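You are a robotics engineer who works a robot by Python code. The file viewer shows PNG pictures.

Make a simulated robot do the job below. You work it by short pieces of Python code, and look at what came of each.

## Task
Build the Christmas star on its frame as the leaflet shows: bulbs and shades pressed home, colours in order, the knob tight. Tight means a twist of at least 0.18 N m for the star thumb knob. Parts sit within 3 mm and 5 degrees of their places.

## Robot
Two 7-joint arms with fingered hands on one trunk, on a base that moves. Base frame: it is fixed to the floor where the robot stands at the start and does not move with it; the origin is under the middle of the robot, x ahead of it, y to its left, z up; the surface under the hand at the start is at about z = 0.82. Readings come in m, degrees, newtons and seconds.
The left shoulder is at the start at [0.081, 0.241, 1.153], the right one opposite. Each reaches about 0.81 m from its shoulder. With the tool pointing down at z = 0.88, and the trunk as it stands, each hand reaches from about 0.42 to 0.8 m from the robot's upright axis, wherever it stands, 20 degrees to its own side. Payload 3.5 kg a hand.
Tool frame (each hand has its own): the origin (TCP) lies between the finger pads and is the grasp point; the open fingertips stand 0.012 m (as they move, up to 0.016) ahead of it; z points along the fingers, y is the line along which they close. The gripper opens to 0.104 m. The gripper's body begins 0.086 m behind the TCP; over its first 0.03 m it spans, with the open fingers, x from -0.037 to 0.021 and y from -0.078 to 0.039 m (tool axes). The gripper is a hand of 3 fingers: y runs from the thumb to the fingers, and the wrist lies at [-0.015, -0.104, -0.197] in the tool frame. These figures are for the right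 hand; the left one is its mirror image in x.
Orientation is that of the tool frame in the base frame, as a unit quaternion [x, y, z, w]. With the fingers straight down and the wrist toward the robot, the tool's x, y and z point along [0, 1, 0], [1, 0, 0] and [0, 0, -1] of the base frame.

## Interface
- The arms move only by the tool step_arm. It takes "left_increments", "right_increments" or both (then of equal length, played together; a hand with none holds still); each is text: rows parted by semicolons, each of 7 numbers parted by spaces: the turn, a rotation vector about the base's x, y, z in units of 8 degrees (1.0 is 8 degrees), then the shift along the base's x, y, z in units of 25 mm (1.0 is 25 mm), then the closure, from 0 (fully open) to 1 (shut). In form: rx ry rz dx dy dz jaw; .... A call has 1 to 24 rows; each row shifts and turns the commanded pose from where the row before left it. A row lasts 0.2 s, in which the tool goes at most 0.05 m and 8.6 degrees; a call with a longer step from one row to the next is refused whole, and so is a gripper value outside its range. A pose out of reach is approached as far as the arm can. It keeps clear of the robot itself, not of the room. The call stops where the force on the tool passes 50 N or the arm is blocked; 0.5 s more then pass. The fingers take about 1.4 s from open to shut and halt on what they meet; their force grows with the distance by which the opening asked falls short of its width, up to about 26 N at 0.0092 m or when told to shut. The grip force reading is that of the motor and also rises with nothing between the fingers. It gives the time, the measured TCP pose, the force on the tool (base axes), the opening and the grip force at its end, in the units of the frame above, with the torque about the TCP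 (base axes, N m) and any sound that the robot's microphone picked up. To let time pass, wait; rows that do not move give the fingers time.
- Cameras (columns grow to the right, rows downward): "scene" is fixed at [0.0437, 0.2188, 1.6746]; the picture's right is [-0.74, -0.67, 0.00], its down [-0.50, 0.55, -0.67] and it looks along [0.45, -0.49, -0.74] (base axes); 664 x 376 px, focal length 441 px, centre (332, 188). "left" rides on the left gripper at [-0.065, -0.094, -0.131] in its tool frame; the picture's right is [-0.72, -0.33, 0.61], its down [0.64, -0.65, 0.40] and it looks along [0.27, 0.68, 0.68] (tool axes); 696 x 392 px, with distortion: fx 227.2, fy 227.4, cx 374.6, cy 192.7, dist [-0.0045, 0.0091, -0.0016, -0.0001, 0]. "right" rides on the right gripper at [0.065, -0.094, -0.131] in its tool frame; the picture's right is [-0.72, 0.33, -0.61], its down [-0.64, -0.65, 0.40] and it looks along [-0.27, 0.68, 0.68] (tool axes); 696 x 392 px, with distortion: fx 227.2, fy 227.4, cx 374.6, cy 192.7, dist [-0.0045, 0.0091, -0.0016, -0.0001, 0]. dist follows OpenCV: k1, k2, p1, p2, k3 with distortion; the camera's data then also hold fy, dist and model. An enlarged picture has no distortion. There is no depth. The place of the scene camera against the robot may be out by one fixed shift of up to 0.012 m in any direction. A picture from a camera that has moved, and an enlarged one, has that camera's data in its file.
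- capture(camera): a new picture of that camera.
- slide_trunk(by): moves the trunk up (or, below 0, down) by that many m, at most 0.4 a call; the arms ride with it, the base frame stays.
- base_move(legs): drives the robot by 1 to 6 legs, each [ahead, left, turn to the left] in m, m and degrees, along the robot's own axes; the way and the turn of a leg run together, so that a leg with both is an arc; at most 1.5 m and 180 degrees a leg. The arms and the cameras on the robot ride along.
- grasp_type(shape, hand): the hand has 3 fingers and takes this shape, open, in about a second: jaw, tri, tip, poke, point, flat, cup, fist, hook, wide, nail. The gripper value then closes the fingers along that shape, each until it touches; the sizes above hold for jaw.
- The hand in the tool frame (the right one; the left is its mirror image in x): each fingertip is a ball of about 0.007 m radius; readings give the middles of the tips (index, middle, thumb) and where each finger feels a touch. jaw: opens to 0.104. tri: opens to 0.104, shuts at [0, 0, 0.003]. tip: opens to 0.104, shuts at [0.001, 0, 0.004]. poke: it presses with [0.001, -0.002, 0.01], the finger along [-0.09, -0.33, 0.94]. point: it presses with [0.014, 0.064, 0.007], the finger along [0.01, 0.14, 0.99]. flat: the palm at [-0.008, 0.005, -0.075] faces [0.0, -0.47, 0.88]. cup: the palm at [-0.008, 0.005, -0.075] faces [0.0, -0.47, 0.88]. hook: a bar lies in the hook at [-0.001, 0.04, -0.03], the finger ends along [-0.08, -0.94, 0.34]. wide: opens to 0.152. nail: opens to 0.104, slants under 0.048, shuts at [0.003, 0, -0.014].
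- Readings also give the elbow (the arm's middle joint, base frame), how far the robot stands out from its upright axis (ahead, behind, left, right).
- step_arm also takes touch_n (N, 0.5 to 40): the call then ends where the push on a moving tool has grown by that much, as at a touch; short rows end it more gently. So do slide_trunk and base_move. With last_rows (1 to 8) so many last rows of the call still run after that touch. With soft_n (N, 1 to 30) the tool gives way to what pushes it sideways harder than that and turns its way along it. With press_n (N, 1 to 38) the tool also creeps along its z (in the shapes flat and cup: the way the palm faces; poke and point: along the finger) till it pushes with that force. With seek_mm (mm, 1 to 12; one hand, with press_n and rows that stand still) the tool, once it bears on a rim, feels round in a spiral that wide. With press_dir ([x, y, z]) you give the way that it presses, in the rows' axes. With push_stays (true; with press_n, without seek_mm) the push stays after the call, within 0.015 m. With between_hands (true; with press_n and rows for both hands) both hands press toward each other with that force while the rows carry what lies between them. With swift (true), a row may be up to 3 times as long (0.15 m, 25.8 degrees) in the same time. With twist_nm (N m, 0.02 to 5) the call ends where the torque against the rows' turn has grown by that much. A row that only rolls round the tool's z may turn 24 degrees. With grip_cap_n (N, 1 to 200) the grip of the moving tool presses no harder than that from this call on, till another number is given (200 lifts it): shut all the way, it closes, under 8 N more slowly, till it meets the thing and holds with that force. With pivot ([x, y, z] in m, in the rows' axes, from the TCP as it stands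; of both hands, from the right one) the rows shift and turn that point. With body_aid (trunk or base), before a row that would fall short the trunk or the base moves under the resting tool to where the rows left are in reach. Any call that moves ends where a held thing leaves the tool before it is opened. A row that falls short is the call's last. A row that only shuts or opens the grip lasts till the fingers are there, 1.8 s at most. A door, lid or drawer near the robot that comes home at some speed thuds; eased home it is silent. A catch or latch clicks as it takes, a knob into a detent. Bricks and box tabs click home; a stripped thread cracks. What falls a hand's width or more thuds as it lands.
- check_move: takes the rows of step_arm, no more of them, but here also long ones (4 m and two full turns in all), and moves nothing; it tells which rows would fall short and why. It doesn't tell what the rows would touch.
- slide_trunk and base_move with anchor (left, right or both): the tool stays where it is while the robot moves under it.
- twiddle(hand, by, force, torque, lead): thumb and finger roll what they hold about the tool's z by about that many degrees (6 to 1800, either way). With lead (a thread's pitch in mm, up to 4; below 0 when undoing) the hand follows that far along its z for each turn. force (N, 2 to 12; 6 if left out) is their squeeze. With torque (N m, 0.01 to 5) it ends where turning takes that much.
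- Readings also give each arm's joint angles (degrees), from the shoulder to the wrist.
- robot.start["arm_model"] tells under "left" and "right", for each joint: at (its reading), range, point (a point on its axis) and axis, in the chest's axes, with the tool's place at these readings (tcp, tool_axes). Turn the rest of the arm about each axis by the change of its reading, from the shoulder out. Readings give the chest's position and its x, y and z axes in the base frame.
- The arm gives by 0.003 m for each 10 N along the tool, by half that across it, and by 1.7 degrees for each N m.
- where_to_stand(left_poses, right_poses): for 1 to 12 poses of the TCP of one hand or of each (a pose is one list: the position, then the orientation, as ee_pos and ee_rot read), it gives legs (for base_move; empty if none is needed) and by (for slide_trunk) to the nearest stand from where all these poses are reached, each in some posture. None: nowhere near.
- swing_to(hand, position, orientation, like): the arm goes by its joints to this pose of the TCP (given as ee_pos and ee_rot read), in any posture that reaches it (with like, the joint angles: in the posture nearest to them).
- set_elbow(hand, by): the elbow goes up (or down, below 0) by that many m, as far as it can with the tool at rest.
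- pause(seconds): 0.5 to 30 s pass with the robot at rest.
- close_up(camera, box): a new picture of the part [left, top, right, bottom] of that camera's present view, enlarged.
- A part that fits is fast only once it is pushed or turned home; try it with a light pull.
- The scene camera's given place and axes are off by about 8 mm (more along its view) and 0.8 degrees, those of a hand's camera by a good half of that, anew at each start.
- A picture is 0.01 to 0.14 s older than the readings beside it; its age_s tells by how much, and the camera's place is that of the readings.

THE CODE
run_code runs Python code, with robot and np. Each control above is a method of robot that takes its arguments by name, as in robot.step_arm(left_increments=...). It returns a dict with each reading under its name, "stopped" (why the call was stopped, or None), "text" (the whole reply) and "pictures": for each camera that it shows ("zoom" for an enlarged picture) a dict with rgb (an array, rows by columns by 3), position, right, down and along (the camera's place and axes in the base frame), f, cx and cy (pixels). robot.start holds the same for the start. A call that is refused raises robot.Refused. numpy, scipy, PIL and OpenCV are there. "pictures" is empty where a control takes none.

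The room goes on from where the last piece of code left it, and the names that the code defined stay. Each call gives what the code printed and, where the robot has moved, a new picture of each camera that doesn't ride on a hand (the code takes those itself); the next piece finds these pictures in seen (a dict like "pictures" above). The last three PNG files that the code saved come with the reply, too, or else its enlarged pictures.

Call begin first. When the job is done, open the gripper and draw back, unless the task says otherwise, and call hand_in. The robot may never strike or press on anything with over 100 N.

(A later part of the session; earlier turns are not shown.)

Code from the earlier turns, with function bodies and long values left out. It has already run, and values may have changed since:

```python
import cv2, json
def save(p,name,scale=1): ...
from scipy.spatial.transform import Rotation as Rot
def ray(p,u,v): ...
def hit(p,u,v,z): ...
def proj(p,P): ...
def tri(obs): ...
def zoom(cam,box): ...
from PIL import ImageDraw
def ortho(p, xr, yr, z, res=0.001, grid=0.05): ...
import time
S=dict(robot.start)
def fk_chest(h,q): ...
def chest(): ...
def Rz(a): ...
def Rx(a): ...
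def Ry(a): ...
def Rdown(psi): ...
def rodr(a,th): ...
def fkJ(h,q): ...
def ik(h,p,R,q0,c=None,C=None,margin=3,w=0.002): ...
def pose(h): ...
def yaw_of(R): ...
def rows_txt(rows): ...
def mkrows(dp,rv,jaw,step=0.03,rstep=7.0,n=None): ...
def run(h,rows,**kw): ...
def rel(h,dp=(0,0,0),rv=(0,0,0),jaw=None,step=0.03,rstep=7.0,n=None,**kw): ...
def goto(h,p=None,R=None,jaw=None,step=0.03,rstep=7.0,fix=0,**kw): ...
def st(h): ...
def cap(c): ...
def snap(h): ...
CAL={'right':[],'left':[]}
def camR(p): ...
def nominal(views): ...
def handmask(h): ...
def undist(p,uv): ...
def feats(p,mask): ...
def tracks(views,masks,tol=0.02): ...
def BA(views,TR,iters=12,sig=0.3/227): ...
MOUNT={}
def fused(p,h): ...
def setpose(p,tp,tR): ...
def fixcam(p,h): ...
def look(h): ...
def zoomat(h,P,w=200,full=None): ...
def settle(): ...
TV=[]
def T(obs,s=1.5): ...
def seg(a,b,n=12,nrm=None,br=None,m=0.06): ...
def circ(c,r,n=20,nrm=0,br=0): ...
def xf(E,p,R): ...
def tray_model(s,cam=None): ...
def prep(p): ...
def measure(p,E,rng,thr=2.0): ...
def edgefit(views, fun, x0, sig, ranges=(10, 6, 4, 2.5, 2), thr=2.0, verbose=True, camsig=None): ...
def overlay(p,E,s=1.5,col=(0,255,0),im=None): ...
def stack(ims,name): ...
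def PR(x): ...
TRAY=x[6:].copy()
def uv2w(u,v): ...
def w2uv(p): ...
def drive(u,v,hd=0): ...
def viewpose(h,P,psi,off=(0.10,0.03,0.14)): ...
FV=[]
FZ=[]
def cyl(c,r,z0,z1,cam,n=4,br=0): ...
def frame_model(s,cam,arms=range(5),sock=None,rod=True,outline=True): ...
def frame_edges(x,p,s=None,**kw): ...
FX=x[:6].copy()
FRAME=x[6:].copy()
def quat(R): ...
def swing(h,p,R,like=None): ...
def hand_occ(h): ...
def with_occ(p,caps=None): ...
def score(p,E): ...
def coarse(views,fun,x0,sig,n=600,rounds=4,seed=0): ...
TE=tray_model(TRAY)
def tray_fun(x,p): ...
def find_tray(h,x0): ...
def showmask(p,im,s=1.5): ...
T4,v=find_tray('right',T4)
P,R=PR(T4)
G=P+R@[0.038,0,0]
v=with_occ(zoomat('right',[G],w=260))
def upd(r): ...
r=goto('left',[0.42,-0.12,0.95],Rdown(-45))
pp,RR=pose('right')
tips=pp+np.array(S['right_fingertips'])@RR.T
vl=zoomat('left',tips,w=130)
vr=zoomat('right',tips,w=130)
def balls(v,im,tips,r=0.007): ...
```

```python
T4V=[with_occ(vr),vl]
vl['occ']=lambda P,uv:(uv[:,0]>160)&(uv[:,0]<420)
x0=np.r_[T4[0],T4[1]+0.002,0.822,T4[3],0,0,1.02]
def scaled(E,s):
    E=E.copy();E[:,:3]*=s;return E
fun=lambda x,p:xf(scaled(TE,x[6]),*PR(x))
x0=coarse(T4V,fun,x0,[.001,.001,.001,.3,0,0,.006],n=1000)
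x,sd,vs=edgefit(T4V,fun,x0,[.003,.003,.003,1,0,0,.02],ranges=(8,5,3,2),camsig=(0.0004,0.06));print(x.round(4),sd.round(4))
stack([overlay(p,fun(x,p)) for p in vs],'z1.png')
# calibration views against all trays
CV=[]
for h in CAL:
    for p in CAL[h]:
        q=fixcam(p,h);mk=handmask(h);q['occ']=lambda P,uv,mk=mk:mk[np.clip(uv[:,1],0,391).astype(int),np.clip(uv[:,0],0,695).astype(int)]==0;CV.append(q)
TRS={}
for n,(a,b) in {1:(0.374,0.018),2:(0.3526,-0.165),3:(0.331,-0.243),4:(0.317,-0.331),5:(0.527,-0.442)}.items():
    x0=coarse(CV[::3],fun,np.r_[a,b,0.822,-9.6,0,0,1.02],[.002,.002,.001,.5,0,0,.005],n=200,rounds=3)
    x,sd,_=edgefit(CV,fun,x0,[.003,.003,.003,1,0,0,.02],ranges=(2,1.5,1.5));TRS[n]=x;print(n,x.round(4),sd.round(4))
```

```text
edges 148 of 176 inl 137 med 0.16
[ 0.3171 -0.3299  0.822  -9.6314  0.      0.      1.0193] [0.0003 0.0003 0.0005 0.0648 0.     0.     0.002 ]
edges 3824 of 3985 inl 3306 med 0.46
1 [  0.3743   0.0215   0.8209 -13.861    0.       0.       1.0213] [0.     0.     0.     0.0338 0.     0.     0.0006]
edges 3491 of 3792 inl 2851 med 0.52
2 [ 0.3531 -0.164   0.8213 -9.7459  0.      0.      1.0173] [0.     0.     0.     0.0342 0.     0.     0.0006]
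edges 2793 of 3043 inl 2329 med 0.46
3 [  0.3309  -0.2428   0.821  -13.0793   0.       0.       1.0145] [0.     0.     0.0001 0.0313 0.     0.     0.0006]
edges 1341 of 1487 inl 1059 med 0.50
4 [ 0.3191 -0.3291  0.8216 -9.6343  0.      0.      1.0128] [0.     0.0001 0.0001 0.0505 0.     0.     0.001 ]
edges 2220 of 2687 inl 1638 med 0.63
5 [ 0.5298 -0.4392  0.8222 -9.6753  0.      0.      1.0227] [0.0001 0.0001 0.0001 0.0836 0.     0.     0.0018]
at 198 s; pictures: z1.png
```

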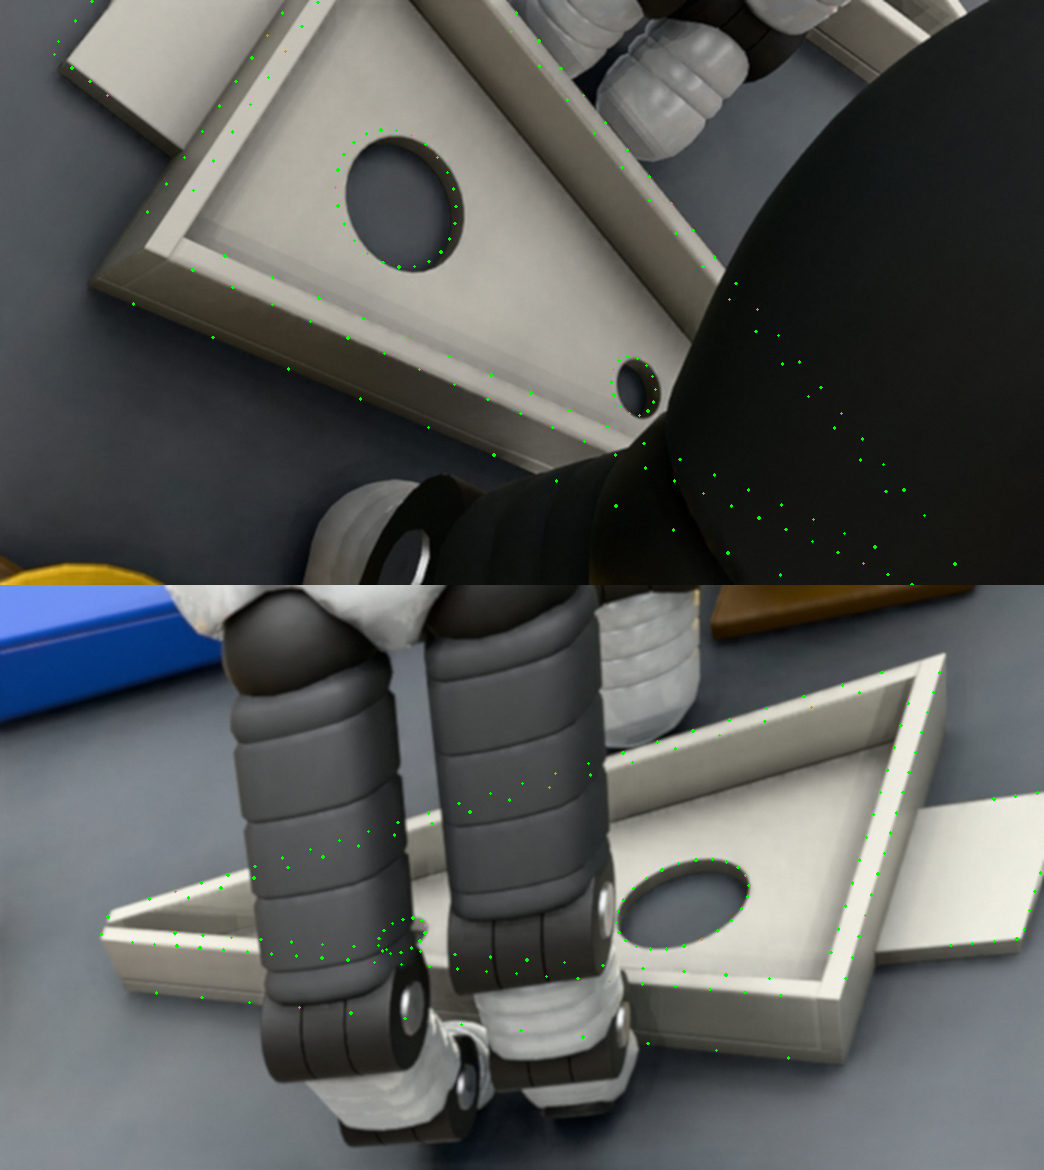

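```python
def movecam(p,d,m=None):
    # d: tool pose correction (world shift, world rotvec); m: mount correction in the tool frame
    tp,tR=p['T'];t,Rm=MOUNT[p['hand']]
    if m is not None: t=t+m[:3];Rm=Rot.from_rotvec(m[3:]).as_matrix()@Rm
    tR=Rot.from_rotvec(d[3:]).as_matrix()@tR;tp=tp+d[:3]
    q=dict(p);q['position']=tp+tR@t;Q=tR@Rm;q['right'],q['down'],q['along']=Q.T;q['T']=(tp,tR);return q
def jointfit(views,fun,x0,sig,ranges=(3,2,2),camsig=(0.00045,0.06),msig=None,thr=2.0,its=3,pxs=0.7,verbose=True):
    x0=np.array(x0,float);sig=np.array(sig,float);fr=np.where(sig>0)[0];nf=len(fr)
    keys=[];gi=[]
    for p in views:
        prep(p);k=(p['hand'],)+tuple(np.round(p['T'][0],4))
        for j,kk in enumerate(keys):
            if kk[0]==k[0] and np.abs(np.array(kk[1:])-k[1:]).max()<0.00025: gi.append(j);break
        else: keys.append(k);gi.append(len(keys)-1)
    cs=np.r_[[camsig[0]]*3,[np.radians(camsig[1])]*3];nm=12 if msig else 0
    ms_=np.r_[[msig[0]]*3,[np.radians(msig[1])]*3] if msig else None
    y=np.zeros(nf+nm+6*len(keys))
    def getx(y):
        x=x0.copy();x[fr]+=y[:nf]*sig[fr];return x
    def getv(y,i):
        p=views[i];o=nf+nm+6*gi[i];mo=nf+6*(p['hand']=='right')
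        return movecam(p,y[o:o+6]*cs,y[mo:mo+6]*ms_ if msig else None)
    for rng in ranges:
        x=getx(y);M=[]
        for i in range(len(views)):
            v=getv(y,i);M.append(measure(v,fun(x,v),rng*views[i].get('rs',1),thr))
        for it in range(its):
            H=np.eye(len(y));g=y.copy();x=getx(y);allr=[]
            for i,m in enumerate(M):
                if m[0].sum()==0: allr.append(np.zeros(0));continue
                v=getv(y,i);res=lambda v,P:((proj(v,P)-m[1][m[0]])*m[2][m[0]]).sum(1)
                P=fun(x,v)[m[0],:3];r=res(v,P);allr.append(r);idx=[];J=[]
                for a in range(nf):
                    yy=y.copy();yy[a]+=1e-3;idx.append(a);J.append((res(v,fun(getx(yy),v)[m[0],:3])-r)/1e-3)
                o=nf+nm+6*gi[i];mo=nf+6*(v['hand']=='right')
                for a in list(range(o,o+6))+(list(range(mo,mo+6)) if msig else []):
                    yy=y.copy();yy[a]+=1e-3;idx.append(a);J.append((res(getv(yy,i),P)-r)/1e-3)
                J=np.array(J).T;k=max(0.6,rng*views[i].get('rs',1)/4);w=1/(1+(r/k)**2)/(pxs*views[i].get('ps',1))**2
                H[np.ix_(idx,idx)]+=J.T@(J*w[:,None]);g[idx]+=J.T@(w*r)
            y=y-np.linalg.solve(H,g)
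    sdy=np.sqrt(np.diag(np.linalg.inv(H)));sd=np.zeros(len(x0));sd[fr]=sdy[:nf]*sig[fr]
    if verbose:
        print('inl',['%d/%d'%((np.abs(r)<1).sum(),m[3].sum()) for r,m in zip(allr,M)][-14:],'med %.2f'%np.median(np.abs(np.concatenate(allr))))
    info={'d':y[nf+nm:].reshape(-1,6)*cs,'gi':gi,'inl':[((np.abs(r)<1).sum(),m[3].sum()) for r,m in zip(allr,M)]}
    if msig:
        info['m']=y[nf:nf+12].reshape(2,6)*ms_;print('mount',(info['m']*np.r_[1e3,1e3,1e3,57.3,57.3,57.3]).round(2),(sdy[nf:nf+12].reshape(2,6)*ms_*np.r_[1e3,1e3,1e3,57.3,57.3,57.3]).round(2))
    return getx(y),sd,[getv(y,i) for i in range(len(views))],info
for p in CV: p['kind']='all';p['rs']=0.4;p['ps']=2
for p in TV: p['kind']='all'
vr2=dict(vr);vr2['occ']=lambda P,uv:(uv[:,0]+0.45*uv[:,1]>535)&(uv[:,1]>60)
for p in (vr2,vl): p['kind']='t4';p['rs']=2
for p in FV+FZ: p['kind']='frame'
_c={}
def allfun(x,p):
    if p['kind']=='frame': return frame_edges(np.r_[x[28:32],0,0],p,x[32:44])
    k=x[16:28].tobytes()
    if k not in _c:_c[k]=tray_model(x[16:28])
    return np.vstack([xf(_c[k],np.r_[x[3*i:3*i+2],x[15]],Rz(x[3*i+2])) for i in (range(5) if p['kind']=='all' else [3])])
x0=np.r_[np.concatenate([TRS[n][[0,1,3]] for n in range(1,6)]),0.8213,TRAY*1.02,FX[:4],FRAME]
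x0[9:11]=[0.3182,-0.3295]
t0=time.time()
JV=CV+TV+FV+FZ+[vr2,vl]
x,sd,vs,info=jointfit(JV,allfun,x0,[.002,.002,1]*5+[.002]+[.001]*12+[.002,.002,.002,1]+[.001]*12,ranges=(7,5,3,2.5),msig=(0.001,0.08),its=2)
print(time.time()-t0);print(x[:16].round(4));print((x[16:28]*1000).round(2));print(x[28:32].round(4),(x[32:]*1000).round(2))
print((info['d'][-9:]*np.r_[1e3,1e3,1e3,57.3,57.3,57.3]).round(2),info['d'][:,:3].std(0))
stack([overlay(p,allfun(x,p)) for p in vs[-2:]],'z1.png')
```

```text
inl ['162/162', '206/213', '510/632', '286/466', '181/181', '196/196', '316/324', '313/323', '320/324', '250/255', '235/244', '245/261', '92/98', '99/100'] med 0.26
mount [[ 0.15 -0.44  0.26 -0.12  0.02 -0.02]
 [ 0.23  0.16 -0.52  0.06 -0.01  0.07]] [[0.31 0.28 0.35 0.04 0.04 0.04]
 [0.21 0.21 0.32 0.03 0.03 0.04]]
14.331737518310547
[  0.3744   0.0217 -13.9306   0.353   -0.1636  -9.6733   0.3304  -0.2425
 -13.1442   0.3183  -0.329   -9.6563   0.5305  -0.4399  -9.4203   0.8213]
[108.9   28.63   3.1   13.23   2.6    2.32  24.85   7.96  62.81   3.37
  15.17  12.07]
[ 0.4159 -0.6338  0.8387 -9.643 ] [ 40.67 147.35   3.05  66.6    7.49   5.16  12.85 104.93   2.92  10.5
   3.88  65.29]
[[-0.41  0.12 -0.1   0.01  0.01 -0.03]
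 [ 0.79  0.14  0.22  0.01 -0.02 -0.03]
 [-0.53 -0.77 -0.13 -0.02  0.02 -0.  ]
 [ 0.23  0.15 -0.4   0.02 -0.01  0.02]
 [-0.26 -0.44 -0.05 -0.06  0.01  0.05]
 [ 0.21  0.2   0.17 -0.03 -0.02 -0.06]
 [ 0.05  0.24 -0.12 -0.   -0.06  0.  ]
 [-0.63  0.18 -0.01  0.01 -0.01 -0.01]
 [ 0.66  0.25 -0.31  0.04 -0.    0.05]] [0.00039506 0.00034638 0.00026674]
at 198 s; pictures: z1.png
```

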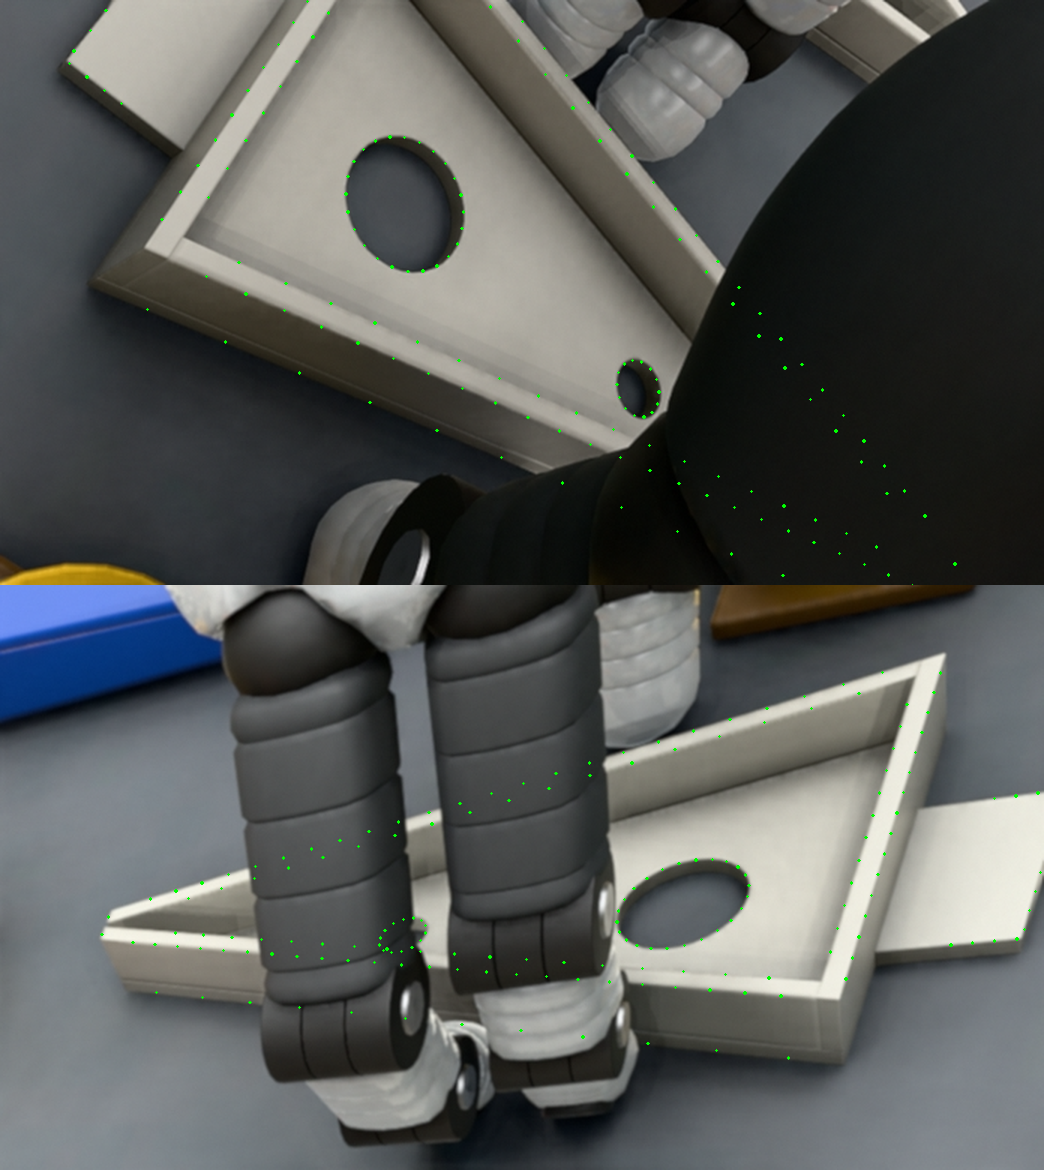

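```python
for i,h in enumerate(['left','right']):
    m=info['m'][i];t,Rm=MOUNT[h];MOUNT[h]=(t+m[:3],Rot.from_rotvec(m[3:]).as_matrix()@Rm)
TRAY=x[16:28].copy();TE=tray_model(TRAY);ZT=x[15];FX=np.r_[x[28:32],0,0];FRAME=x[32:].copy()
TRS={n+1:np.r_[x[3*n:3*n+2],ZT,x[3*n+2],0,0] for n in range(5)}
def hand_occ(h):
    tips=np.array(S[h+'_fingertips']);m=np.array([1,1,1] if h=='right' else [-1,1,1])
    th=tips[2];k1=np.array([0.0,th[1]*0.85-0.012,-0.018]);k2=np.array([0.0,th[1]*0.5-0.028,-0.045])
    caps=[(th,k1,0.009),(k1,k2,0.010),(k2,np.array([0.0,-0.038,-0.07]),0.012),(np.array([-0.002,-0.04,-0.068])*m,np.array([-0.002,-0.028,-0.095])*m,0.016),(np.array([-0.003,-0.03,-0.12])*m,np.array([-0.003,0.02,-0.085])*m,0.027)]
    for t in tips[:2]:
        if t[2]>-0.03:
            k=np.array([t[0]*1.2,0.032+0.55*t[1],-0.03]);caps+=[(t,k,0.009),(k,np.array([t[0]*1.3,0.03,-0.085]),0.011)]
    return caps
def x2T(x): return PR(x)
def T2x(P,R):
    e=Rot.from_matrix(R).as_euler('ZYX',degrees=True);return np.r_[P,e]
def in_tool(x,T):
    P,R=PR(x);return T[1].T@(P-T[0]),T[1].T@R
def from_tool(g,T): return T2x(T[0]+T[1]@g[0],T[1]@g[1])
P,R=PR(TRS[4]);G=P+R@[0.0385,0,0];pp,_=pose('right')
rel('right',(G[0]-pp[0]+0.0005,G[1]-pp[1],0.0012),n=2);st('right')
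r=rel('right',jaw=1.0,grip_cap_n=6);rel('right',n=4);st('right');print(S['right_fingertips'],S.get('right_touch'))
TB=np.array([[-.018,0,0],[0,.031,0.012],[0,-.031,0.012],[.085,0,0.01]])
def view_part(h,x,box,w=120):
    P,R=PR(x);return with_occ(zoomat(h,P+box@R.T,w=w))
v=view_part('right',TRS[4],TB)
x0=coarse([v],tray_fun,TRS[4],[.001,.001,0.0003,3,0.5,0.5]);xt,sd,_=edgefit([v],tray_fun,x0,[.002,.002,.002,3,3,3],ranges=(5,3,2));print(xt.round(4),sd.round(4))
showmask(v,overlay(v,tray_fun(xt,v))).save('z1.png')
```

```text
right t 198.5 p [ 0.3552 -0.3348  0.8341] yaw 80.48 tilt 0.00 F [-0.1, -0.2, 0.6] M [-0.01, 0.0, 0.0] gap 0.0542 grip 0.1
right t 200.8 p [ 0.3552 -0.3349  0.834 ] yaw 80.48 tilt 0.00 F [-0.5, 0.4, 0.7] M [0.01, -0.02, 0.01] gap 0.0347 grip 5.7
[[0.0096, 0.0235, 0.0043], [-0.0088, 0.02, 0.0048], [-0.0004, -0.029, 0.0035]] [[0.01, 0.0181, 0.004], [-0.0069, 0.0146, 0.0037], [0.0017, -0.0231, 0.0035]]
edges 102 of 109 inl 102 med 0.27
[ 0.3164 -0.3335  0.821  -7.3367 -0.2387 -0.2031] [1.000e-04 1.000e-04 2.000e-04 6.900e-02 1.051e-01 1.586e-01]
at 201 s; pictures: scene, z1.png
```

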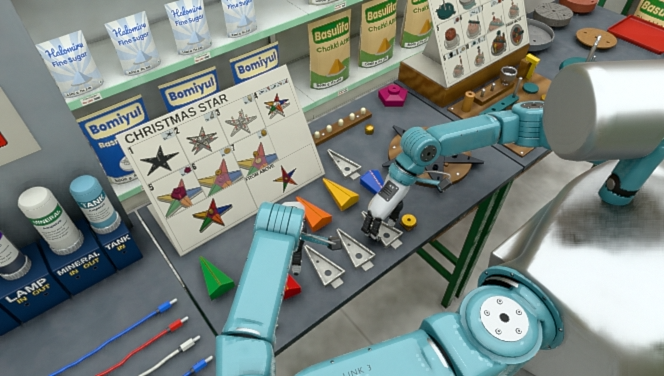

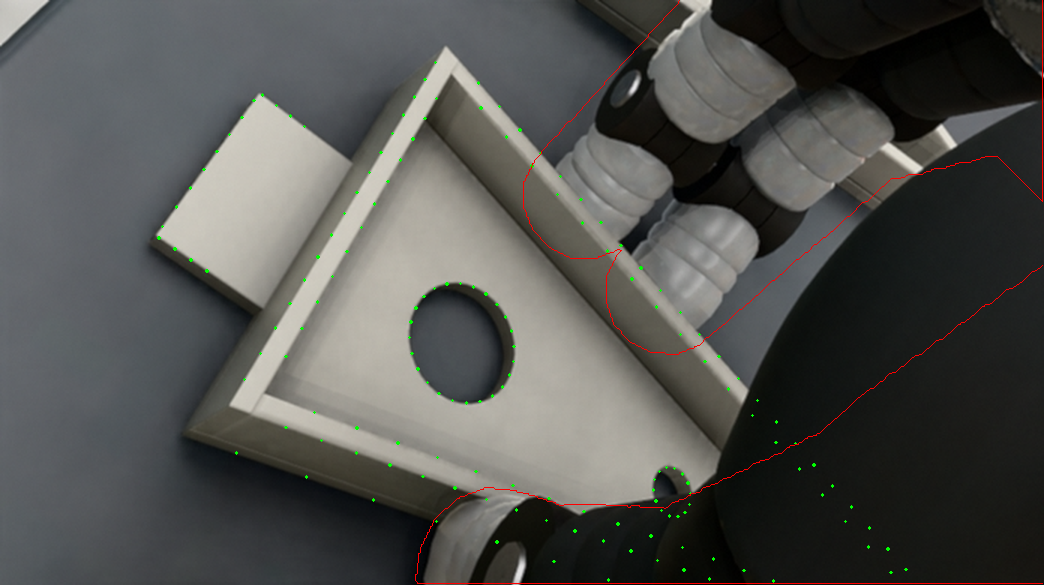

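```python
g=in_tool(xt,v['T']);print(g[0].round(4))
r=rel('right',(0,0,0.016),step=0.004);r=rel('right',(0,0,0.07),step=0.015);settle();st('right');print(S['right_fingertips'],S.get('right_touch'))
def held(h,g,fun,box,sig=(.0007,1.0),other=False,show=None):
    x=from_tool(g,look(h)['T']);v=view_part(h,x,box);x=from_tool(g,v['T'])
    x0=coarse([v],fun,x,[sig[0]]*3+[sig[1]]*3,n=300)
    xt,sd,_=edgefit([v],fun,x0,[.002,.002,.002,3,3,3],ranges=(5,3,2))
    g2=in_tool(xt,v['T']);print('in hand',(g2[0]*1000).round(2),'change',((g2[0]-g[0])*1000).round(2),np.degrees(Rot.from_matrix(g2[1]@g[1].T).as_rotvec()).round(2),'world',xt.round(4))
    return g2,xt,v
g,xt,v=held('right',g,tray_fun,TB)
vl=view_part('left',xt,TB*1.2)
stack([overlay(p,tray_fun(xt,p)) for p in(v,vl)],'z1.png')
```

```text
[ 0.0385 -0.0047  0.0128]
right t 204.0 p [ 0.356  -0.3361  0.9221] yaw 80.48 tilt 0.00 F [0.6, 0.5, -0.5] M [0.01, 0.01, -0.03] gap 0.0344 grip 6.2
[[0.0096, 0.0235, 0.0043], [-0.0088, 0.02, 0.0048], [-0.0004, -0.029, 0.0035]] [[0.0103, 0.0184, 0.0029], [-0.0071, 0.0147, 0.0038], [0.0027, -0.0234, 0.0033]]
edges 103 of 110 inl 102 med 0.31
in hand [38.67 -4.47 12.87] change [0.12 0.21 0.03] [-0.05 -0.02  0.01] world [ 0.3168 -0.3344  0.9096 -7.2889 -0.2354 -0.1381]
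at 204 s; pictures: scene, z1.png
```

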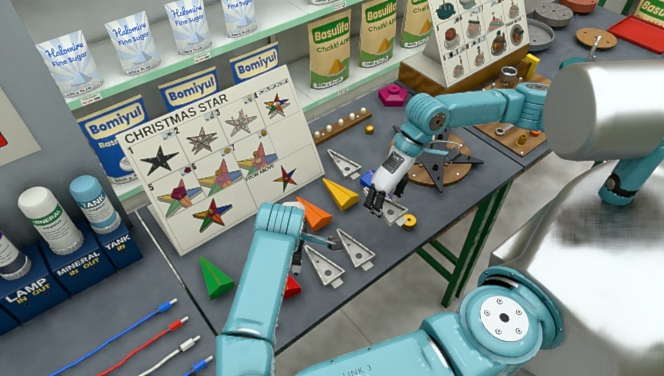

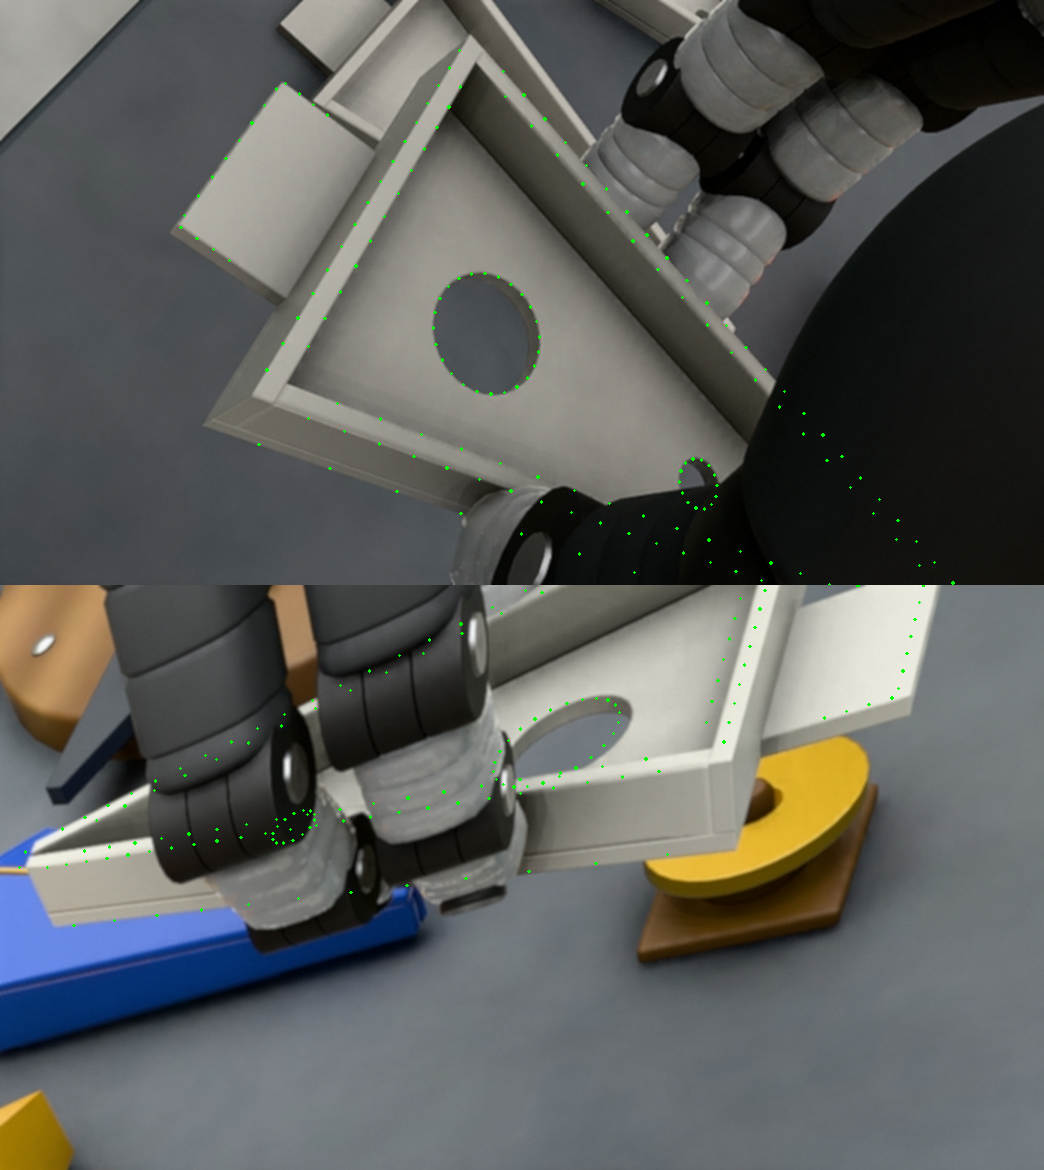

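```python
def tray_on(k,FX=None,dz=0):
    FX=globals()['FX'] if FX is None else FX
    P,R=PR(FX);R=R@Rz(72*k);return P+R@[FRAME[3]-TRAY[6],0,dz],R
def tool_for(g,P,R):
    tR=R@g[1].T;return P-tR@g[0],tR
rel('right',(0,0,0.04))
tp,tR=tool_for(g,*tray_on(4,dz=0.11));r=goto('right',tp,tR);st('right');print(S['right_joint angles'],S['right_elbow'])
def hullmask(p,solids):
    H,W=p['rgb'].shape[:2];m=np.zeros((H,W),np.uint8)
    for V in solids: cv2.fillConvexPoly(m,cv2.convexHull(np.clip(proj(p,V),-9000,9000).astype(np.int32)),1)
    return cv2.dilate(m,np.ones((7,7),np.uint8))
def tray_solids(x):
    L,wb,wt,h,t,fl,xb,rb,xs,rs,tl,tw=TRAY;P,R=PR(x)
    A=np.array([[a,g*b,z] for a,b in((0,wb),(L,wt)) for g in(1,-1) for z in(0,h)]);B=np.array([[a,g*tw,z] for a in(0,-tl) for g in(1,-1) for z in(0,fl)])
    return [P+A@R.T,P+B@R.T]
def add_occ(p,solids):
    q=dict(p);m=hullmask(p,solids)|p.get('mask',0);H,W=m.shape;q['mask']=m
    q['occ']=lambda P,uv,m=m:m[np.clip(uv[:,1],0,H-1).astype(int),np.clip(uv[:,0],0,W-1).astype(int)]>0
    return q
F2=[]
def frame_box(r=0.11): 
    P,R=PR(FX);return [P+R@Rz(72*k)@[r,0,0.005] for k in range(5)]
for dz in [0.11,0.03]:
    tp,tR=tool_for(g,*tray_on(4,dz=dz));r=goto('right',tp,tR,step=0.015,touch_n=5);settle()
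    v=with_occ(zoomat('right',frame_box(0.085)));F2.append(add_occ(v,tray_solids(from_tool(g,v['T']))))
for pos,psi in [((0.40,-0.40,0.97),-60),((0.48,-0.42,0.95),-75)]:
    r=goto('left',pos,Rdown(psi));settle();st('left');print(S['left_joint angles'],S['left_elbow'])
    v=with_occ(zoomat('left',frame_box(0.11)));F2.append(add_occ(v,tray_solids(from_tool(g,pose('right')))))
stack([showmask(p,overlay(p,frame_edges(FX,p))) for p in F2[:2]],'z1.png');stack([showmask(p,overlay(p,frame_edges(FX,p))) for p in F2[2:]],'z2.png')
```

```text
right t 207.8 p [ 0.4312 -0.7134  0.9624] yaw 6.00 tilt 0.11 F [0.5, 0.5, 0.7] M [0.01, 0.0, 0.0] gap 0.0339 grip 6.5
[82.0, 61.8, -65.9, 100.8, 69.6, -65.2, 23.1] [0.0708, -0.839, 1.1165]
left t 215.9 p [ 0.4017 -0.3982  0.9702] yaw -59.98 tilt 0.26 F [0.2, 0.0, -0.9] M [0.0, 0.03, -0.01] gap 0.1035 grip 0.1
[106.2, 27.1, -94.6, 107.0, 74.3, -55.2, 36.2] [0.3273, -0.0265, 1.1776]
left t 217.4 p [ 0.4817 -0.4225  0.9491] yaw -75.18 tilt 0.16 F [0.3, 0.2, -0.8] M [-0.02, 0.01, -0.04] gap 0.1035 grip 0.0
[99.0, 18.4, -90.5, 76.6, 95.0, -52.3, -9.2] [0.3348, -0.0709, 1.1503]
at 217 s; pictures: scene, z1.png, z2.png
```

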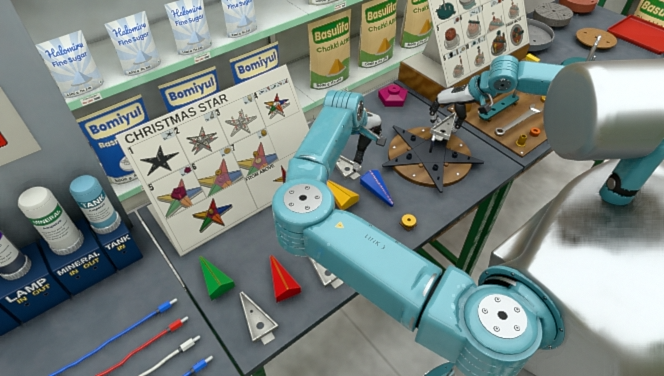

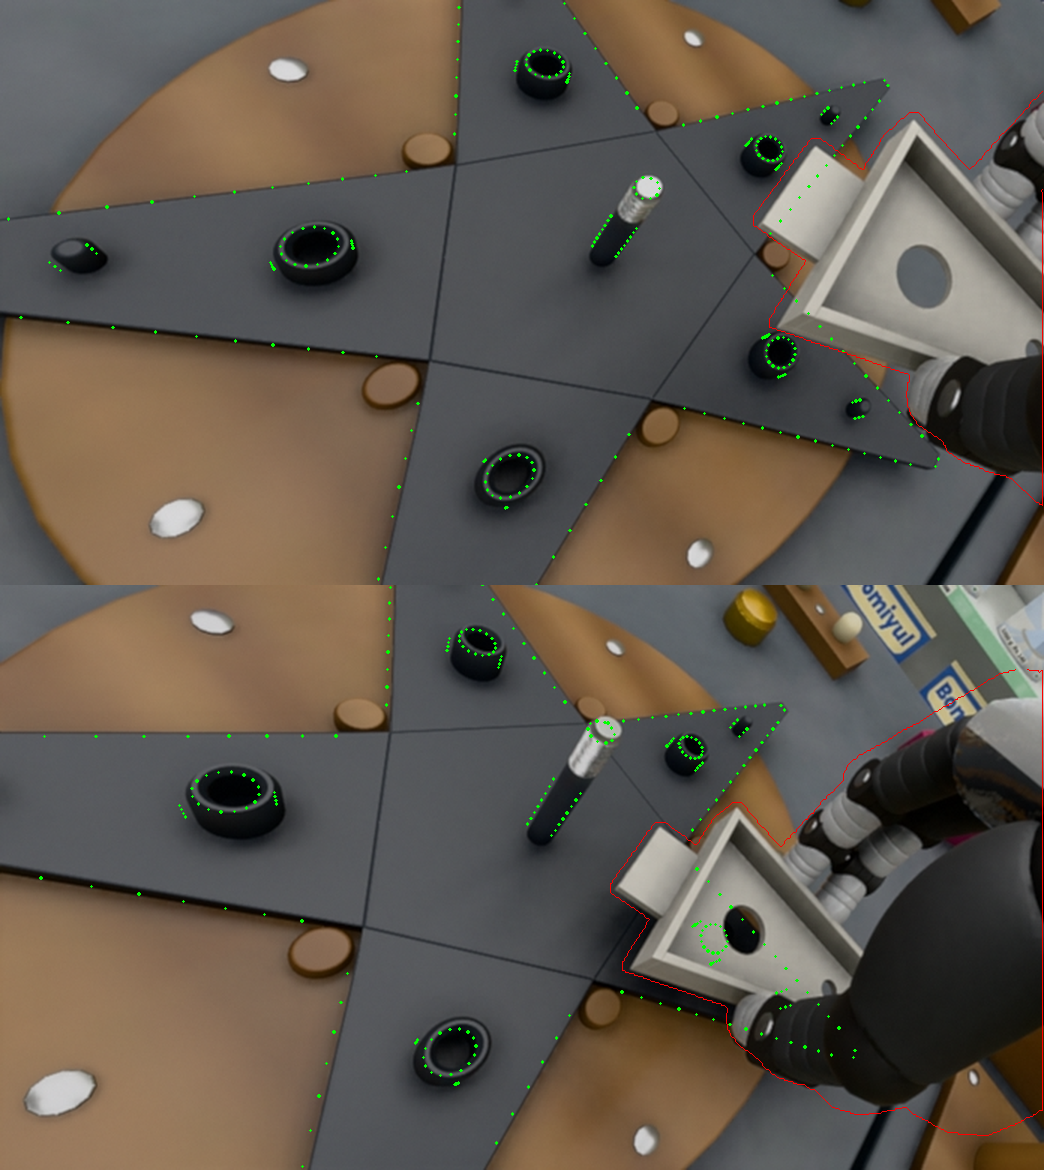

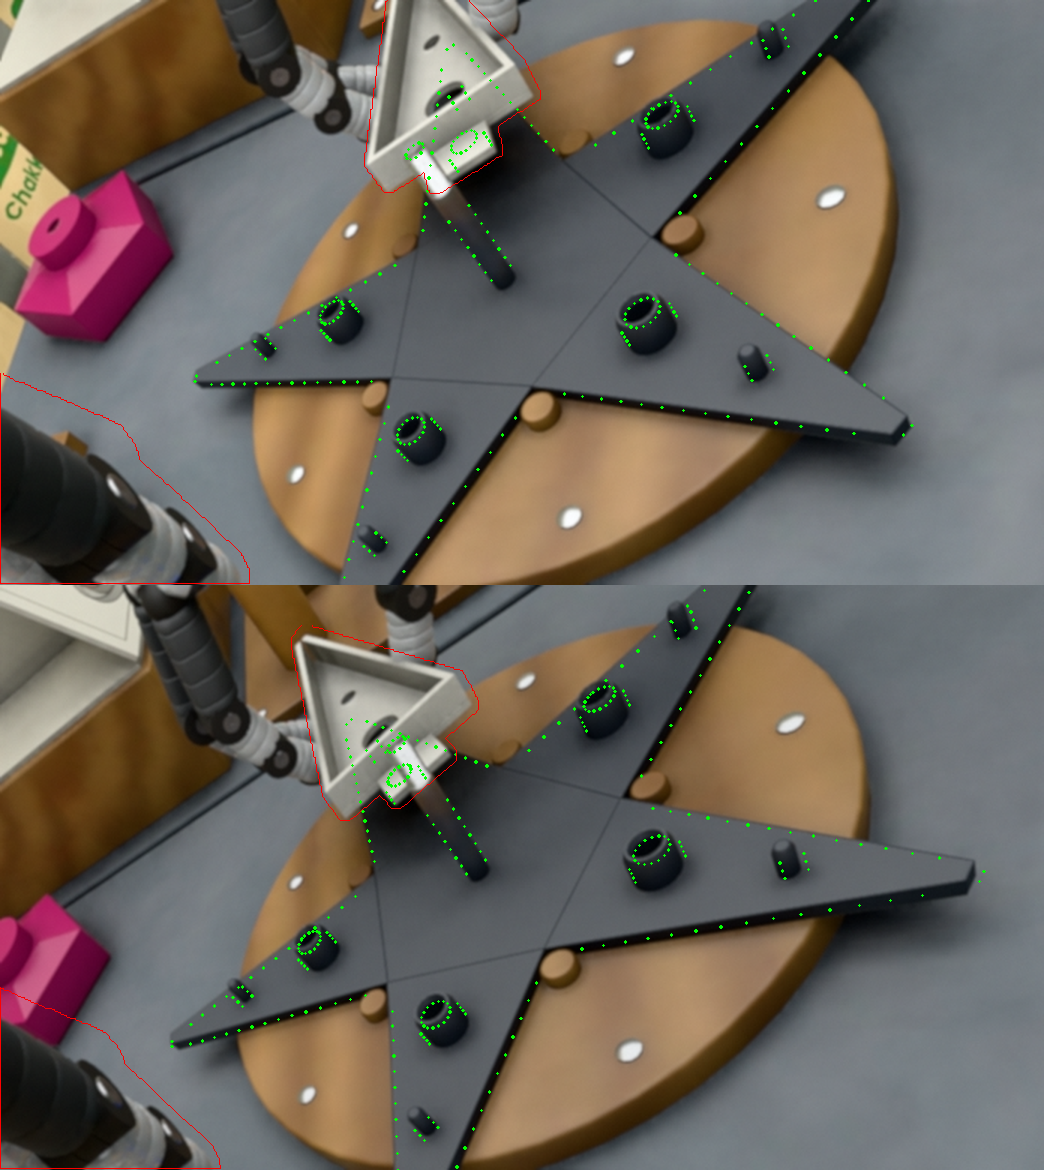

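```python
def jig_edges(j):
    # j: x,y,z,yaw,r,rad
    return np.vstack([circ(np.array(j[:3])+Rz(j[3]+36+72*k)@[j[4],0,0],j[5],12,0,-1) for k in range(5)])
fun=lambda x,p:np.vstack([frame_edges(np.r_[x[:4],0,0],p,x[4:16]),jig_edges(x[16:22])])
s0=FRAME*0.99;s0[8]=0.0029
x0=np.r_[FX[0],FX[1],0.841,FX[3],s0,FX[0],FX[1],0.835,FX[3],0.0997,0.0037]
x,sd,vs,info=jointfit(FV+FZ+F2,fun,x0,[.002,.002,.002,1]+[.001]*12+[.002,.002,.002,1,.002,.001],ranges=(7,5,3,2.5),its=3)
print(x[:4].round(4),(x[4:16]*1000).round(2),x[16:].round(4));print((sd*1000).round(2));print((info['d']*np.r_[1e3,1e3,1e3,57.3,57.3,57.3]).round(2))
stack([overlay(p,fun(x,p)) for p in (vs[7],vs[9])],'z1.png')
```

```text
inl ['365/384', '361/383', '373/384', '277/303', '258/280', '271/294', '281/308', '225/255', '288/309', '291/308'] med 0.25
[ 0.4159 -0.6345  0.8408 -9.6732] [ 40.42 146.18   3.07  66.06   7.42   5.1   13.05 104.09   2.88  10.39
   3.85  64.91] [ 4.1550e-01 -6.3440e-01  8.3490e-01 -9.6627e+00  1.0010e-01  3.2000e-03]
[1.900e-01 1.800e-01 3.000e-01 2.346e+01 5.000e-02 1.700e-01 4.000e-02
 7.000e-02 2.000e-02 1.000e-02 5.000e-02 1.100e-01 2.000e-02 1.000e+00
 2.000e-02 1.200e-01 1.900e-01 1.800e-01 3.100e-01 2.811e+01 1.000e-01
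 2.000e-02]
[[ 0.5  -0.56 -0.   -0.06 -0.03  0.02]
 [ 0.53  0.44  0.31 -0.03 -0.01 -0.09]
 [ 0.26  0.49 -0.04  0.   -0.04 -0.02]
 [-0.18 -0.26  0.31 -0.03 -0.   -0.02]
 [-0.47  0.09 -0.78 -0.05 -0.03  0.01]
 [-0.28 -0.45  0.18  0.02  0.   -0.02]
 [-0.34  0.31  0.04  0.08  0.02  0.03]]
at 217 s; pictures: z1.png
```

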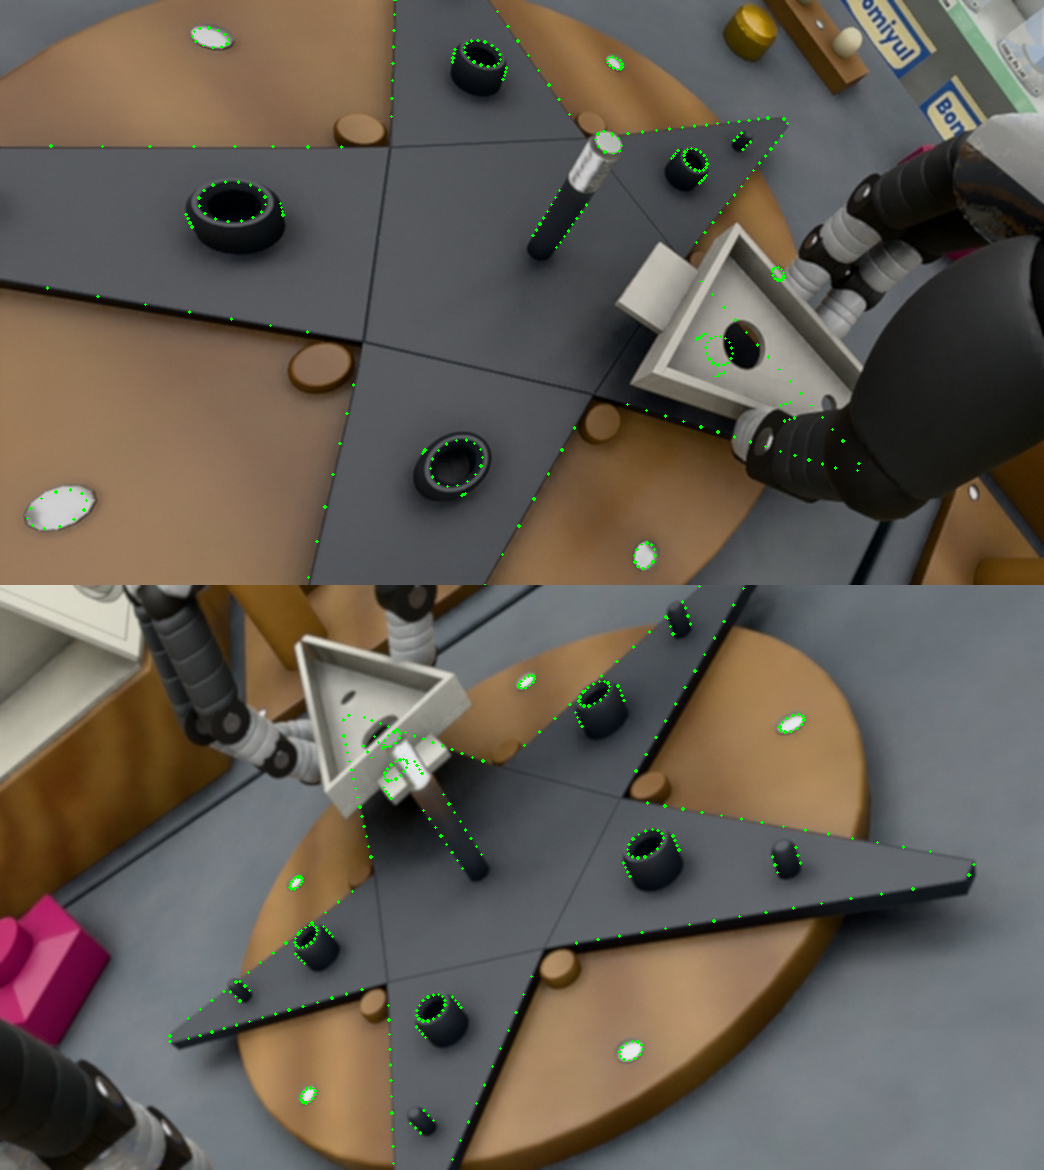

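```python
FX=np.r_[x[:4],0,0];FRAME=x[4:16].copy();JIG=x[16:22].copy()
PLACED={}   # arm -> tray pose
SOLIDS={}   # other occluders
def world_edges(p):
    free=[k for k in range(5) if k not in PLACED]
    E=[frame_edges(FX,p,arms=free,sock=free),jig_edges(JIG)]
    return np.vstack(E)
def occluders():
    return [s for x in PLACED.values() for s in tray_solids(x)]+[s for v in SOLIDS.values() for s in v]
def localize(h,extra=lambda T:[],box=None,ranges=(7,4,2.5),more=[]):
    v=with_occ(zoomat(h,frame_box(0.10) if box is None else box));v=add_occ(v,occluders()+extra(v['T']))
    _,_,vs,info=jointfit([v],lambda x,p:world_edges(p),[0],[0],ranges=ranges,camsig=(0.0006,0.07),verbose=False)
    print('loc',info['inl'],(info['d'][0]*np.r_[1e3,1e3,1e3,57.3,57.3,57.3]).round(2))
    return vs[0]['T'],vs[0]
def err_to(x,P,R,ref):
    # error of a part against its goal, at the part's point ref
    p,r=PR(x);return (P+R@ref)-(p+r@ref),np.degrees(Rot.from_matrix(R@r.T).as_rotvec())
def servo(h,g,goal,solids,ref,tol=0.00025,rtol=0.2,n=4,move=True,loc=None):
    for i in range(n):
        settle();T,v=(loc or localize)(h,lambda T:solids(from_tool(g,T)))
        x=from_tool(g,T);e,rv=err_to(x,*goal,ref);print(' err mm',(e*1000).round(2),'deg',rv.round(2))
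        if not move or (np.linalg.norm(e[:2])<tol and abs(e[2])<0.001 and np.linalg.norm(rv)<rtol*1.5) or i==n-1: break
        tp,tR=tool_for(g,*goal);rel(h,tp-T[0],rv,step=0.006,touch_n=3)
    return T,v,x
goto('left',[0.40,-0.40,0.99],Rdown(-60))
g,xt,v=held('right',g,tray_fun,TB)
ref=np.array([0.04,0,0])
T_,v2,xt=servo('right',g,tray_on(4,dz=0.03),tray_solids,ref,n=2)
T_,v2,xt=servo('right',g,tray_on(4,dz=0.016),tray_solids,ref)
st('right')
v=setpose(view_part('right',xt,TB),*T_)
stack([overlay(v2,world_edges(v2)),overlay(v,np.vstack([tray_fun(xt,v),frame_edges(FX,v,arms=[4])]))],'z1.png')
```

```text
edges 104 of 112 inl 100 med 0.26
in hand [39.52 -4.71 11.72] change [ 0.85 -0.25 -1.15] [ 1.06  1.51 -0.28] world [  0.4185  -0.6763   0.8695 -81.4411   1.6236  -0.7121]
loc [(np.int64(253), np.int64(275))] [ 0.26  0.17  0.33 -0.06 -0.01  0.02]
 err mm [2.84 0.41 2.57] deg [-1.46 -0.92 -0.24]
loc [(np.int64(251), np.int64(274))] [-0.46 -0.8   0.62 -0.03 -0.01 -0.07]
 err mm [-0.24  0.32 -0.84] deg [-0.17 -0.46 -0.25]
loc [(np.int64(252), np.int64(274))] [-0.47 -0.76  0.57 -0.02 -0.01 -0.07]
 err mm [ -0.15   0.39 -14.69] deg [-0.17 -0.48 -0.24]
loc [(np.int64(243), np.int64(265))] [-0.33 -0.69  0.63 -0.01 -0.   -0.07]
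 err mm [ 0.23 -0.25  0.24] deg [-0.1   0.25 -0.27]
loc [(np.int64(238), np.int64(266))] [-1.25  0.26  0.18 -0.01 -0.01  0.05]
 err mm [ 0.19 -0.48 -1.07] deg [ 0.21 -0.17  0.26]
loc [(np.int64(241), np.int64(262))] [-0.16 -0.36  0.68 -0.02 -0.02  0.03]
 err mm [-0.62  0.02  0.81] deg [-0.16  0.19  0.28]
right t 224.7 p [ 0.4309 -0.7133  0.8676] yaw 5.53 tilt 1.73 F [0.2, -0.5, 0.7] M [-0.03, 0.0, 0.05] gap 0.0339 grip 5.7
at 225 s; pictures: scene, z1.png
```

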